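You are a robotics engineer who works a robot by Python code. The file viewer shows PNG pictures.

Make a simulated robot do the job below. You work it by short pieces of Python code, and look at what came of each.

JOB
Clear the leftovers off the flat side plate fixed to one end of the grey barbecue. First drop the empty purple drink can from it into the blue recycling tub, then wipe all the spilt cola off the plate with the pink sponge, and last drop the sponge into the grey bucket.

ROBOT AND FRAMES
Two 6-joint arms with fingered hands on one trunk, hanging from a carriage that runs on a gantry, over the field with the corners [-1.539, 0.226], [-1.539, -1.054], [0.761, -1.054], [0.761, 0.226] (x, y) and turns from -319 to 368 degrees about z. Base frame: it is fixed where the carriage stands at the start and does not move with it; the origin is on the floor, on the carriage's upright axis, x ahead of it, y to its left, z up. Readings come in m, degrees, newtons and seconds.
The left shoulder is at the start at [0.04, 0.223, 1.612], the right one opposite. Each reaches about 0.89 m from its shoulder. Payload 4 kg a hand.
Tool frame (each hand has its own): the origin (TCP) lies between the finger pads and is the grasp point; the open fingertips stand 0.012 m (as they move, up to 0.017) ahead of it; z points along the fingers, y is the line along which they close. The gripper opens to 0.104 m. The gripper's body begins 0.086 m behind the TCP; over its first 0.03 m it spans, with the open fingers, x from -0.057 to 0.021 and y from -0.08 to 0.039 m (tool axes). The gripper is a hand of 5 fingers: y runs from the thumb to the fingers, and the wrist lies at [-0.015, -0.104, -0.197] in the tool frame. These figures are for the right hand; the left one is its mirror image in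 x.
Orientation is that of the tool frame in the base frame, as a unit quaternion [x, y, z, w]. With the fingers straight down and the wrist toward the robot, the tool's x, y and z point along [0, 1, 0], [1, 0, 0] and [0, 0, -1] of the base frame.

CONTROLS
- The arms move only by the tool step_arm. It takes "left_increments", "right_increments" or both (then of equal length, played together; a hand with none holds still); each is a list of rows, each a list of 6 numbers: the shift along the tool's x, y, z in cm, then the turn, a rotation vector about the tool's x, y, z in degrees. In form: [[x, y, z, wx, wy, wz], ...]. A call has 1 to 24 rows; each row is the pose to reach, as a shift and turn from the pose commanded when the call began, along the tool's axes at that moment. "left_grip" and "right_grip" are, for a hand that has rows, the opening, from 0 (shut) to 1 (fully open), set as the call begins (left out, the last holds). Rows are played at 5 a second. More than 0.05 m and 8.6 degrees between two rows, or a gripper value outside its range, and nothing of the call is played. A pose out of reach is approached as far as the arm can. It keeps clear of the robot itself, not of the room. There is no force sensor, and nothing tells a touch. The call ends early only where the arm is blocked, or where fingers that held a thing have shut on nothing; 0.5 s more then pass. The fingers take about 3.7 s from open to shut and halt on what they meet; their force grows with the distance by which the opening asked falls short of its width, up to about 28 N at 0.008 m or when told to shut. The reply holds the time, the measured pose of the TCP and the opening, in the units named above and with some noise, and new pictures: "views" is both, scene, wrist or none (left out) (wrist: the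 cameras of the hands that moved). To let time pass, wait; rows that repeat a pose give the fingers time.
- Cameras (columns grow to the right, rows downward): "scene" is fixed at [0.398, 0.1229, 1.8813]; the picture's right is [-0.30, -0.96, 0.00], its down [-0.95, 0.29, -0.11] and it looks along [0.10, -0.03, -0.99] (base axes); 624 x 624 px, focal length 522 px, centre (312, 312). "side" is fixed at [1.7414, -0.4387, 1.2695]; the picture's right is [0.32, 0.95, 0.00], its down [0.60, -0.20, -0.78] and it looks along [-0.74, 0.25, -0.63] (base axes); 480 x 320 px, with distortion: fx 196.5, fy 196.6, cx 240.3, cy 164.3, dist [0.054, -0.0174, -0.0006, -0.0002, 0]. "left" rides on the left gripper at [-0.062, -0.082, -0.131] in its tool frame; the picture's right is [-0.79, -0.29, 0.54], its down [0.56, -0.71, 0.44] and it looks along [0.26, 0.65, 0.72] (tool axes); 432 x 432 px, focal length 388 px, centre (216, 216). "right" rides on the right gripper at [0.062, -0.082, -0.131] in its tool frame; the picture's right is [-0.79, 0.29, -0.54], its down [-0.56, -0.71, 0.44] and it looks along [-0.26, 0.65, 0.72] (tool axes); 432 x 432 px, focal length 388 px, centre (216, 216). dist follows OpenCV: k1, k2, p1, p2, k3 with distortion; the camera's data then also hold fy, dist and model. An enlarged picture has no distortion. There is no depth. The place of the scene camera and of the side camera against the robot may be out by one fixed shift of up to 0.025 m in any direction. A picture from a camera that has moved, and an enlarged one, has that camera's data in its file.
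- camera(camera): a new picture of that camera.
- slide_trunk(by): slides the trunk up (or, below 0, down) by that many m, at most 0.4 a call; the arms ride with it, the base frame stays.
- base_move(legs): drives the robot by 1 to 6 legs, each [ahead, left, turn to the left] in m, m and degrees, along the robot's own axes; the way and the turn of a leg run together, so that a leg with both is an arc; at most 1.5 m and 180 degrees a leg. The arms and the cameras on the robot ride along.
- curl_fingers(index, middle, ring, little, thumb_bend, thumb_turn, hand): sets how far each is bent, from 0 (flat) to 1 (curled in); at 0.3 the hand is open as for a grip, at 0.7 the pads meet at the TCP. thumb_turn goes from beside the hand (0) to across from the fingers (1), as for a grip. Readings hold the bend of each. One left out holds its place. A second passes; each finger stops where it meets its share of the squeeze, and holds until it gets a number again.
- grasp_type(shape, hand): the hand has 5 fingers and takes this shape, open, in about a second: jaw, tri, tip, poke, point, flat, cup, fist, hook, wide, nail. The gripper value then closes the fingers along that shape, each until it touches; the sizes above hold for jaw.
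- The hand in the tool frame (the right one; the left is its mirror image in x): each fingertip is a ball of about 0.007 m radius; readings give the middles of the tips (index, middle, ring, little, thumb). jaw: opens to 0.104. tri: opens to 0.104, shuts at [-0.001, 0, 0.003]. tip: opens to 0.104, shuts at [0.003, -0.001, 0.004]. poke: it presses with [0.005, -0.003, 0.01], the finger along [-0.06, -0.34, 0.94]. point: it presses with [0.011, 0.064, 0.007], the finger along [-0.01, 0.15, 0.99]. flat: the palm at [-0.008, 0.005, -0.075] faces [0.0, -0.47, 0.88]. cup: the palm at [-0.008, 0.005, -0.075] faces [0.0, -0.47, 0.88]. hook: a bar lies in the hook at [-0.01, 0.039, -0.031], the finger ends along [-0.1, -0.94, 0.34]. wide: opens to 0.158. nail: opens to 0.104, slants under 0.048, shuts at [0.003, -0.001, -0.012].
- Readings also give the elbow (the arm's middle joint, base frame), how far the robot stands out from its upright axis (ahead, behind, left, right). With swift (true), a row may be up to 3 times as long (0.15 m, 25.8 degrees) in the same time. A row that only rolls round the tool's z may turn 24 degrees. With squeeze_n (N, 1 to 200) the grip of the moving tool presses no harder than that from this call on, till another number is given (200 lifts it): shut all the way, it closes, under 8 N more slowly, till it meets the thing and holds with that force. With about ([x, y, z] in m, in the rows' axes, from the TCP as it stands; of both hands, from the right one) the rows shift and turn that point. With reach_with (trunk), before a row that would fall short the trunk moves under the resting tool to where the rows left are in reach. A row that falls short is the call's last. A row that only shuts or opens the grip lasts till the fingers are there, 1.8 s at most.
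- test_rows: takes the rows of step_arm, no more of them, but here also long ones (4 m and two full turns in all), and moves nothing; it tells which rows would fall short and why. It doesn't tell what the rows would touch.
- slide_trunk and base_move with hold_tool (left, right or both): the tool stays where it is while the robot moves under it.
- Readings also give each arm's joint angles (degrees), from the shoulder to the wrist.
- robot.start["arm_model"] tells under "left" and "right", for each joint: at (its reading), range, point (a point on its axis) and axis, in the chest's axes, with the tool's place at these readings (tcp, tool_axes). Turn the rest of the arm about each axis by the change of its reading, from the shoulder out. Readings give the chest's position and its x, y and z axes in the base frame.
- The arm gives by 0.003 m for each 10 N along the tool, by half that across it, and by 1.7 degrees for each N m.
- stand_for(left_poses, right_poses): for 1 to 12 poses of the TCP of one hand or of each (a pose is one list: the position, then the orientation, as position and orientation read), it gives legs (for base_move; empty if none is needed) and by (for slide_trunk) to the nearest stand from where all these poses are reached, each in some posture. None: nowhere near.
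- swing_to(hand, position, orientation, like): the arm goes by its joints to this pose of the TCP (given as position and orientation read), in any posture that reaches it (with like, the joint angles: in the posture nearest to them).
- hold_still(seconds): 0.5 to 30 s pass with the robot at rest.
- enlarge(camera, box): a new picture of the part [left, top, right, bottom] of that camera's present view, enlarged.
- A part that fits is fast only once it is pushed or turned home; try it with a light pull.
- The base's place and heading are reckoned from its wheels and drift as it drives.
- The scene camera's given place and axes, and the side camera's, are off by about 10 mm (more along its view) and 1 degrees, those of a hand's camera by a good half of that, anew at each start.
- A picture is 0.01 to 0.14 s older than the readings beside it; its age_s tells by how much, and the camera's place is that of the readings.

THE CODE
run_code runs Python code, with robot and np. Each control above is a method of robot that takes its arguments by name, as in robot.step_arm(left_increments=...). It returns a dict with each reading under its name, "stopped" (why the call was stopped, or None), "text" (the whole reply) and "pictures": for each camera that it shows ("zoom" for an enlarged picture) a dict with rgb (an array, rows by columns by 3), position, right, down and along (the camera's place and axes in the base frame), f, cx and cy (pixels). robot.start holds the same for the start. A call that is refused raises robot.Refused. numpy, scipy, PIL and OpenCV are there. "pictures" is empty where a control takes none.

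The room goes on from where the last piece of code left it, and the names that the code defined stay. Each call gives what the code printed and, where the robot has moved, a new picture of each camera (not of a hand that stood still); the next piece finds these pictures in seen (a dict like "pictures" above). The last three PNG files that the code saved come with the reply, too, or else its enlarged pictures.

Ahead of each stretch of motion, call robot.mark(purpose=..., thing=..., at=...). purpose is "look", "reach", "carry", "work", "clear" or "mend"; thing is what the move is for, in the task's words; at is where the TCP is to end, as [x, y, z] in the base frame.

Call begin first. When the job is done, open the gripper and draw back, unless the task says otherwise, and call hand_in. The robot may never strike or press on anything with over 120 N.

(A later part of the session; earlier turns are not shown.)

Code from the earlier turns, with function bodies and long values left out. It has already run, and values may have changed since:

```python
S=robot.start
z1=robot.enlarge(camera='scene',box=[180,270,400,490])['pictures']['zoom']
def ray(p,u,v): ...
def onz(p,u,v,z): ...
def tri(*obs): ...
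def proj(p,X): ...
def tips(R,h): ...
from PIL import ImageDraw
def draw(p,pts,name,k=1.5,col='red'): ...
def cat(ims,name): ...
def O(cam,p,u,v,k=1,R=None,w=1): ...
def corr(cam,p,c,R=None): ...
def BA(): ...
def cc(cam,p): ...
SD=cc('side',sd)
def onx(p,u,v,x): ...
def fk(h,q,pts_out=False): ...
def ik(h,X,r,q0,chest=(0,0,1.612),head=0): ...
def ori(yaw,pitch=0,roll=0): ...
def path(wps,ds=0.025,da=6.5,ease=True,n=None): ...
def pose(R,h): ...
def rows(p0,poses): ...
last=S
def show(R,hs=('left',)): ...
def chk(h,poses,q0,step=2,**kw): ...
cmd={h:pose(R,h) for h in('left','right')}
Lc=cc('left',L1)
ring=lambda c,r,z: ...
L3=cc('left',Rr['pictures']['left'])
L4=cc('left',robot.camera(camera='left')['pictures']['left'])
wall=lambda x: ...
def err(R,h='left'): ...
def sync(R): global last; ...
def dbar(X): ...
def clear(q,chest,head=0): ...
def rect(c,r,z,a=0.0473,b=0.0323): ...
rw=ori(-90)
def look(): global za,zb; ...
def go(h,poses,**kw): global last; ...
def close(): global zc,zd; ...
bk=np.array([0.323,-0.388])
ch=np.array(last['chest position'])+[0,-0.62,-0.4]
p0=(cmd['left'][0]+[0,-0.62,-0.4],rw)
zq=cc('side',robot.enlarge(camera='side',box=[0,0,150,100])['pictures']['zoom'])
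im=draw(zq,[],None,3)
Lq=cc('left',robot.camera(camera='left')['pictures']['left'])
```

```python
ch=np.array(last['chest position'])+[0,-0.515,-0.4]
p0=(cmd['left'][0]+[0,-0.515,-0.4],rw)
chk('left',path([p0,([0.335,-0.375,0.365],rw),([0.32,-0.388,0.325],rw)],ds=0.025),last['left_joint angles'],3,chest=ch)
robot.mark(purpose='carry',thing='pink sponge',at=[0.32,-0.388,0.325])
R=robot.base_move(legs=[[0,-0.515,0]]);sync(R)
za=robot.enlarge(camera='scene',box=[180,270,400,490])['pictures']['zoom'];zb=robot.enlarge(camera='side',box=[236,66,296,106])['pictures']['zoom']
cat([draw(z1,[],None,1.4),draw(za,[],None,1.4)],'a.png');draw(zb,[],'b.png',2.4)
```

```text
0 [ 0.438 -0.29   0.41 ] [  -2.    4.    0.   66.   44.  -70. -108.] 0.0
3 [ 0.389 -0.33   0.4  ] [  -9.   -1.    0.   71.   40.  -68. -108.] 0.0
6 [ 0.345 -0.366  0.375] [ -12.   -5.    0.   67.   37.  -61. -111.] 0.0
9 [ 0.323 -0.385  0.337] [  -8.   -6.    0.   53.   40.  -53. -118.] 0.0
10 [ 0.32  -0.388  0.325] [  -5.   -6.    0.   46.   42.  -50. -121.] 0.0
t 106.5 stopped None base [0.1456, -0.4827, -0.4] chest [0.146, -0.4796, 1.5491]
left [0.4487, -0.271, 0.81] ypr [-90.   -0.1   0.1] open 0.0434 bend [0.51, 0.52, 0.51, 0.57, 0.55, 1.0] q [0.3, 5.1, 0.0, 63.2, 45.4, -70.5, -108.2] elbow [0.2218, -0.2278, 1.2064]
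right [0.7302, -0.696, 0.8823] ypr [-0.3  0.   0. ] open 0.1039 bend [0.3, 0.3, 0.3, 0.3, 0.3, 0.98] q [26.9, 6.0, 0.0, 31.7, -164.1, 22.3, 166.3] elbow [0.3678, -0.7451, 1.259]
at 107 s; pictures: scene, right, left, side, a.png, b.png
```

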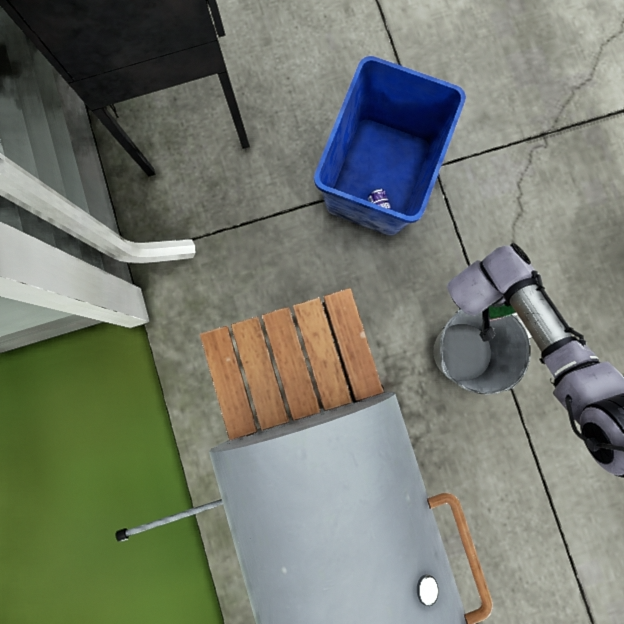

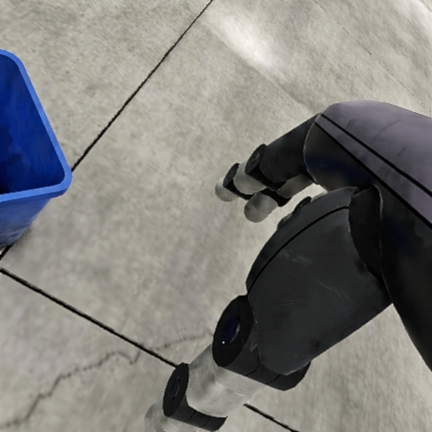

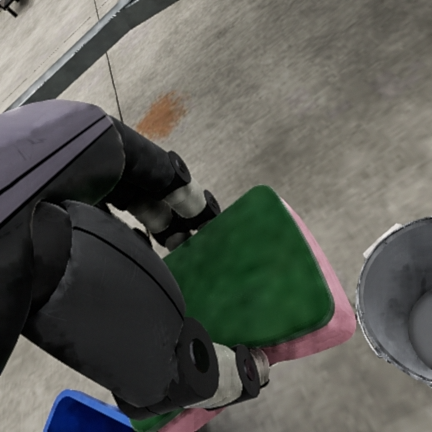

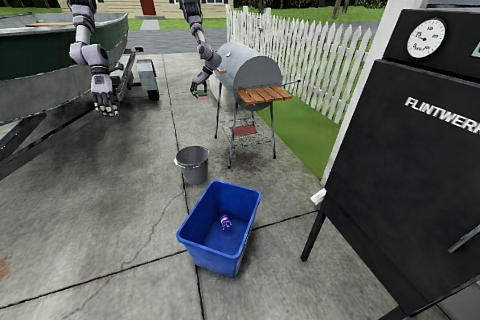

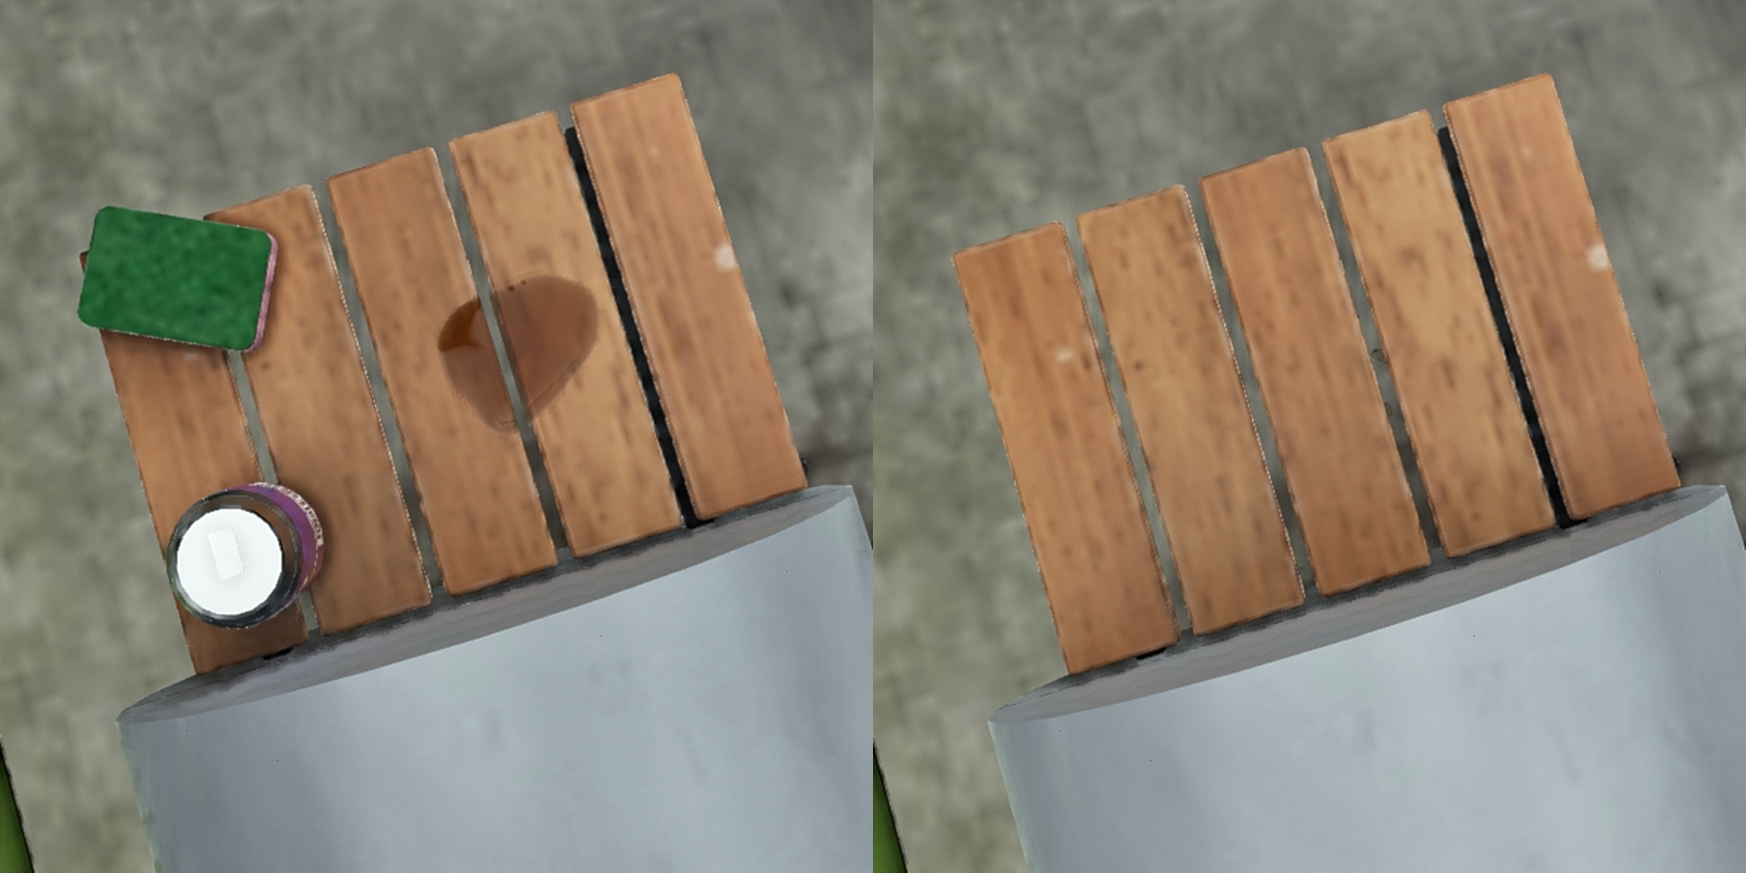

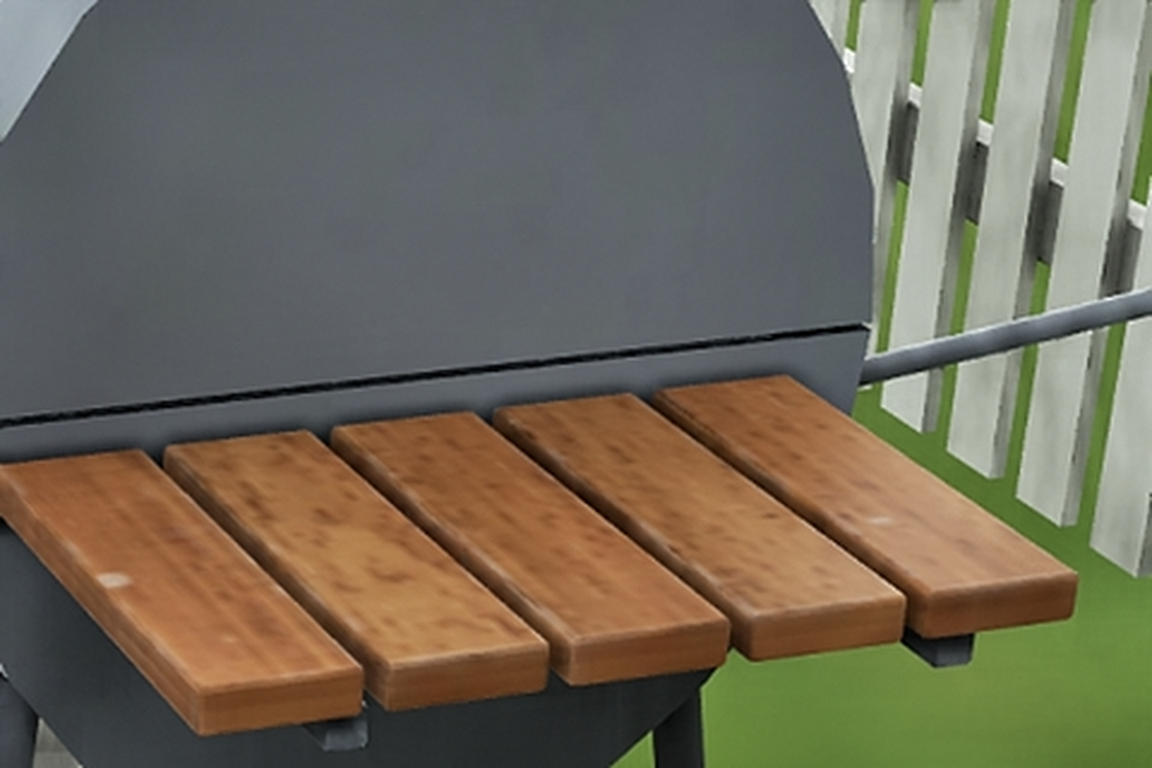

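```python
robot.mark(purpose='carry',thing='pink sponge',at=[0.32,-0.386,0.315])
pp=path([cmd['left'],([0.338,-0.372,0.76],rw),([0.32,-0.386,0.715],rw)],ds=0.025)
t=robot.test_rows(left_increments=rows(cmd['left'],pp))['text'];print(t[:250])
if t.startswith('every'):
    R=go('left',pp)
    if R['stopped'] is None:
        R=robot.slide_trunk(by=-0.4);sync(R)
    za=cc('scene',robot.enlarge(camera='scene',box=[400,260,580,440])['pictures']['zoom']);zb=cc('side',robot.enlarge(camera='side',box=[140,115,245,185])['pictures']['zoom'])
    cat([draw(za,ring(bk,.135,.255)+[cmd['left'][0]],None,1.1),draw(zb,list(tips(last,'left'))+ring(bk,.135,.255),None,2.1)],'a.png')
```

```text
every row is in reach
left fingertips at the last pose, as now bent (base frame): [[0.311, -0.417, 0.711], [0.329, -0.416, 0.711], [0.348, -0.417, 0.714], [0.367, -0.411, 0.727], [0.319, -0.356, 0.711]]
t 109.2 stopped None base [0.1456, -0.4831, -0.4] chest [0.146, -0.4801, 1.5491]
left [0.3191, -0.3861, 0.7151] ypr [-90.   -0.1   0.1] open 0.0434 bend [0.51, 0.52, 0.51, 0.57, 0.55, 1.0] q [-1.8, -6.0, 0.0, 39.0, 45.0, -46.8, -124.1] elbow [0.207, -0.2931, 1.2071]

t 114.6 stopped None base [0.1457, -0.4831, -0.4] chest [0.147, -0.4795, 1.1491]
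left [0.3203, -0.3865, 0.3157] ypr [-90.   -0.1   0. ] open 0.0434 bend [0.51, 0.52, 0.51, 0.57, 0.55, 1.0] q [-1.8, -6.1, 0.0, 39.1, 44.9, -46.9, -123.9] elbow [0.2062, -0.295, 0.808]
right [0.7319, -0.6964, 0.486] ypr [-0.3  0.   0. ] open 0.1039 bend [0.3, 0.3, 0.3, 0.3, 0.3, 0.98] q [26.9, 6.0, 0.0, 31.8, -164.2, 22.4, 166.4] elbow [0.366, -0.7404, 0.858]
at 115 s; pictures: scene, right, left, side, a.png
```

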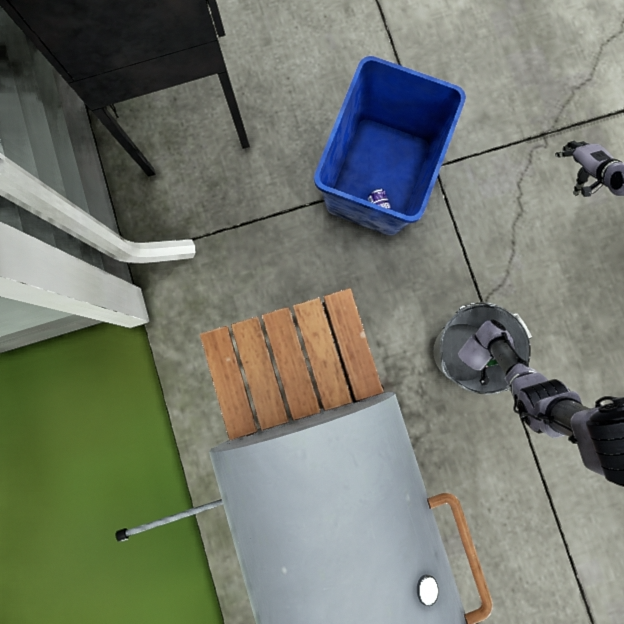

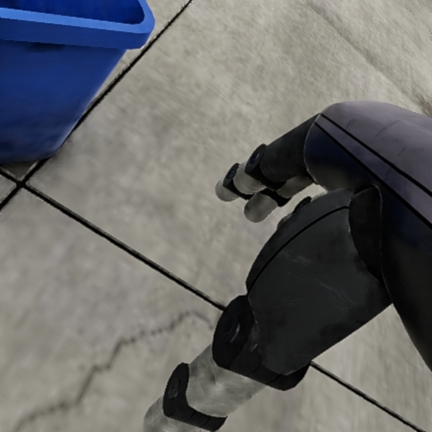

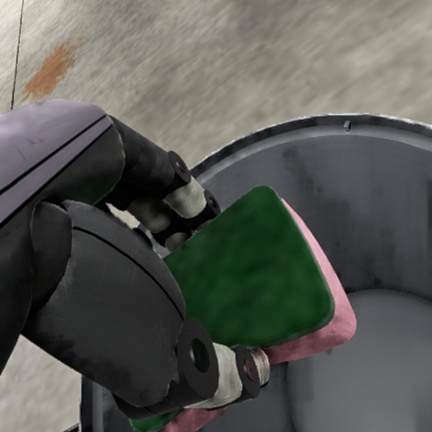

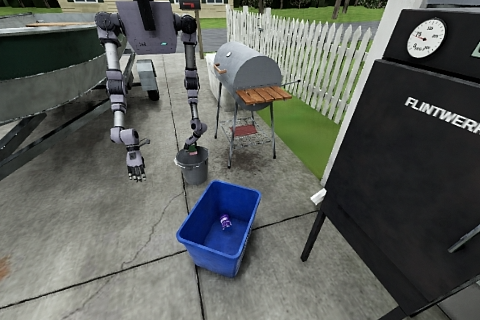

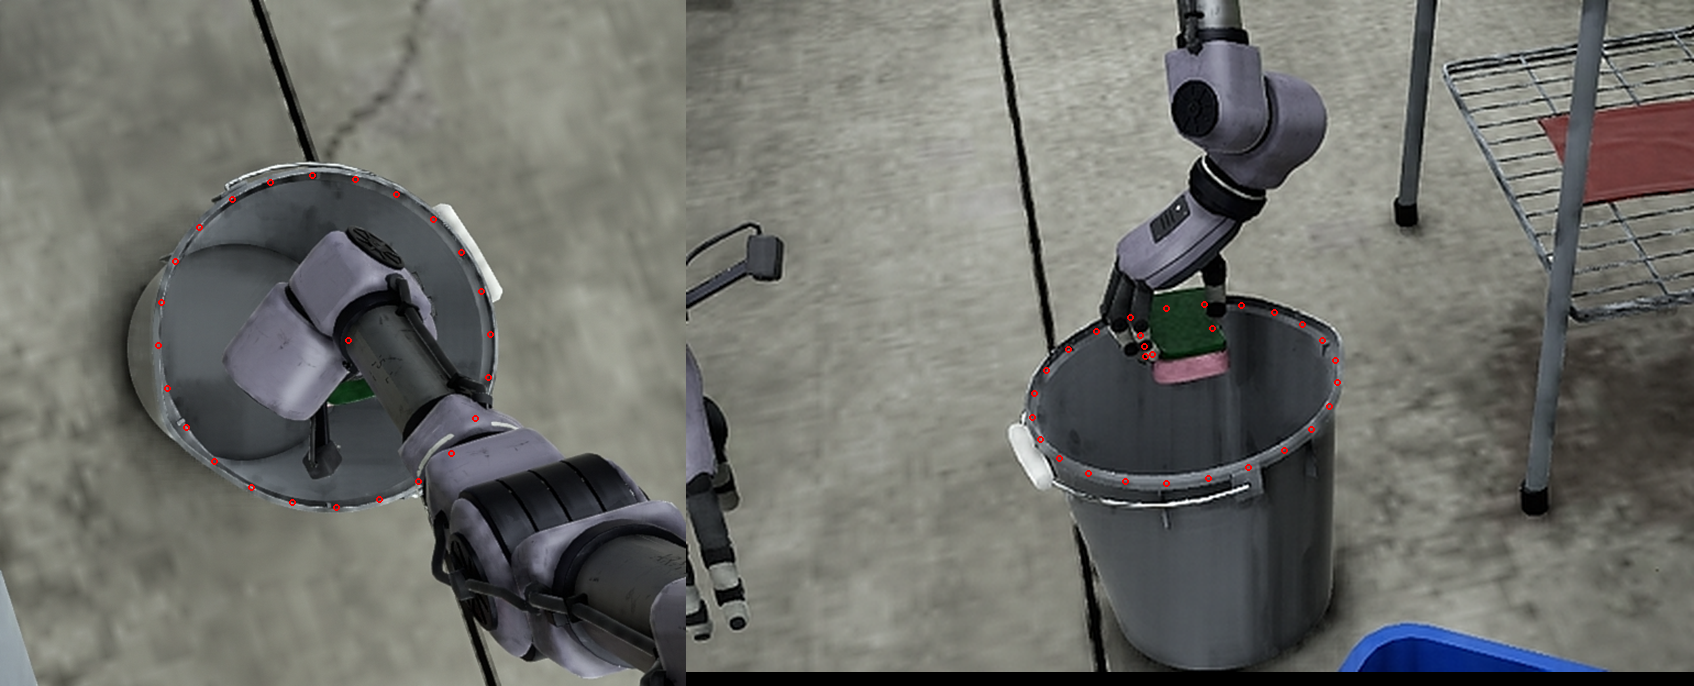

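```python
robot.mark(purpose='clear',thing='pink sponge',at=[0.50,-0.35,0.52])
R=go('left',[cmd['left']],left_grip=1,views='wrist')
im=R['pictures']['left']['rgb'].astype(int)[200:340,190:330]
green=((im[...,1]>im[...,0]+15)&(im[...,1]>im[...,2]+10)).mean();print(green)
if green<0.1:
    R=go('left',path([cmd['left'],([0.36,-0.378,0.41],ori(-84)),([0.50,-0.35,0.52],ori(-65))],ds=0.033))
za=robot.enlarge(camera='scene',box=[410,275,560,425])['pictures']['zoom'];zb=robot.enlarge(camera='side',box=[160,140,310,280])['pictures']['zoom']
cat([draw(za,[],None,1.1),draw(zb,[],None,2.1)],'a.png')
zb=robot.enlarge(camera='side',box=[236,70,296,110])['pictures']['zoom'];draw(zb,[],'b.png',2)
```

```text
t 116.2 stopped None base [0.1456, -0.4831, -0.4] chest [0.1466, -0.4795, 1.1491]
left [0.3201, -0.3869, 0.3156] ypr [-90.   -0.1   0. ] open 0.0979 bend [0.31, 0.3, 0.3, 0.3, 0.12, 0.98] q [-1.7, -6.1, 0.0, 38.9, 45.0, -46.8, -124.1] elbow [0.2072, -0.2923, 0.8074]

0.001326530612244898
t 119.2 stopped None base [0.1456, -0.4831, -0.4] chest [0.1467, -0.4795, 1.1491]
left [0.4994, -0.3516, 0.5207] ypr [-65.    0.1  -0.4] open 0.0979 bend [0.31, 0.3, 0.3, 0.3, 0.12, 0.98] q [-8.5, -6.6, 0.0, 94.2, 28.6, -72.0, -72.0] elbow [0.1686, -0.2984, 0.8045]
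at 121 s; pictures: scene, left, side, a.png, b.png
```

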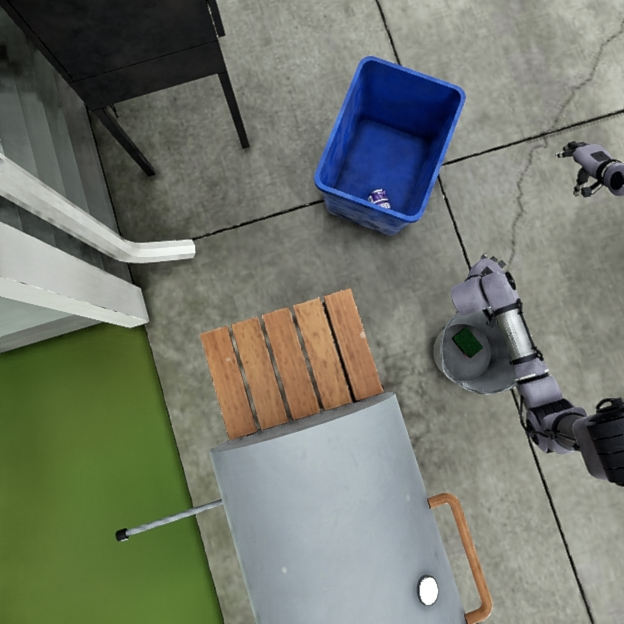

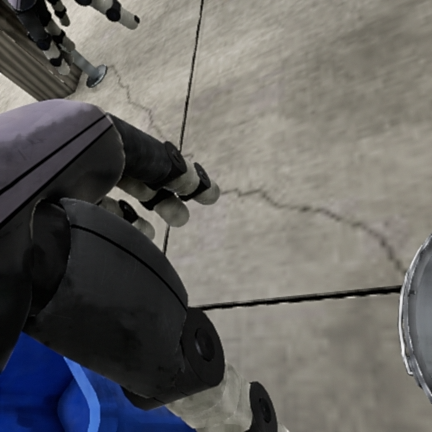

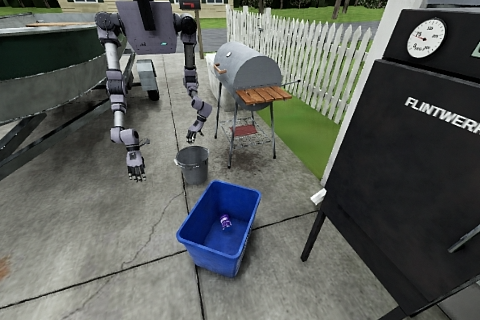

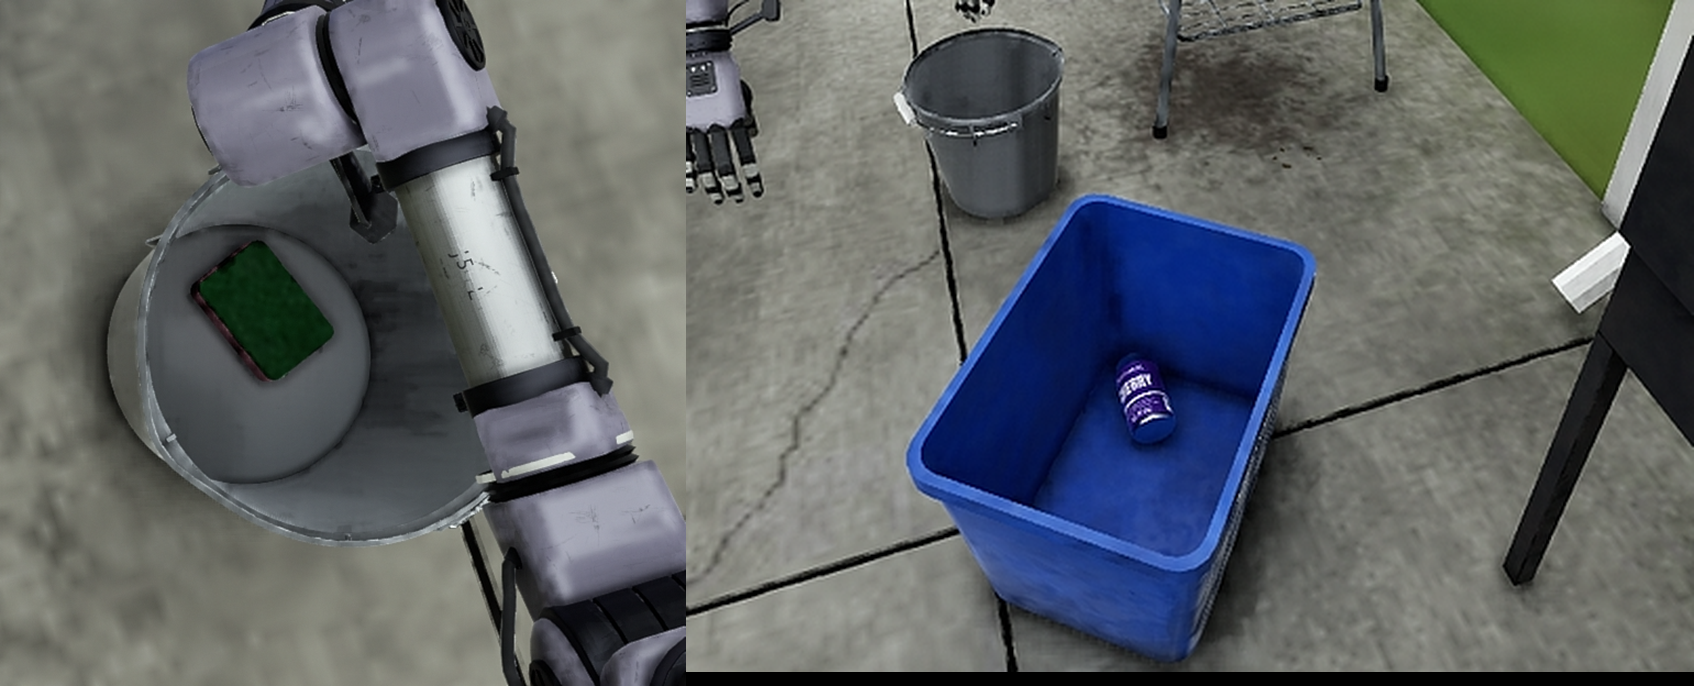

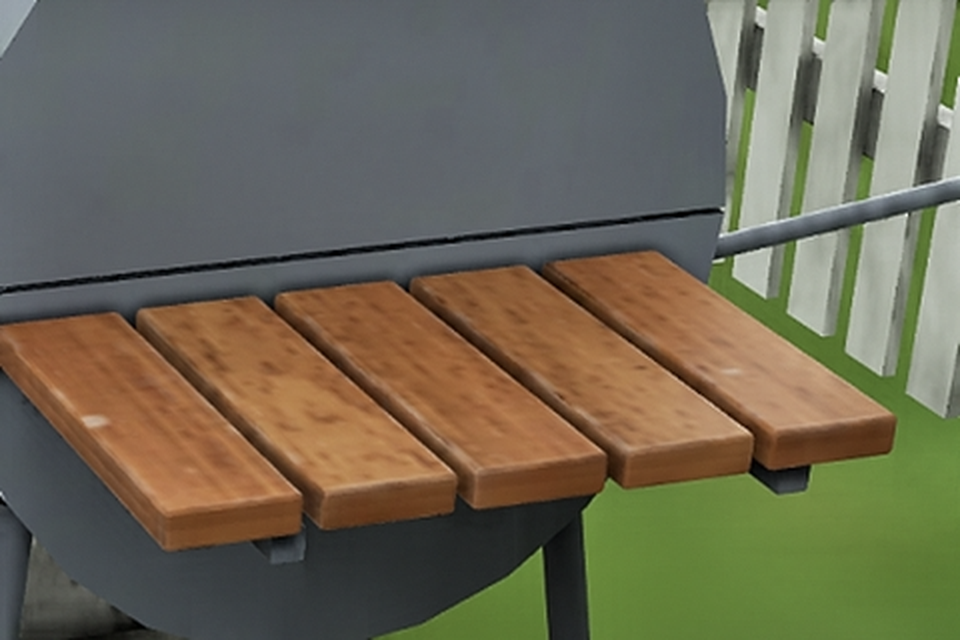

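Request:
hand_in()

```text
Handed in.
```

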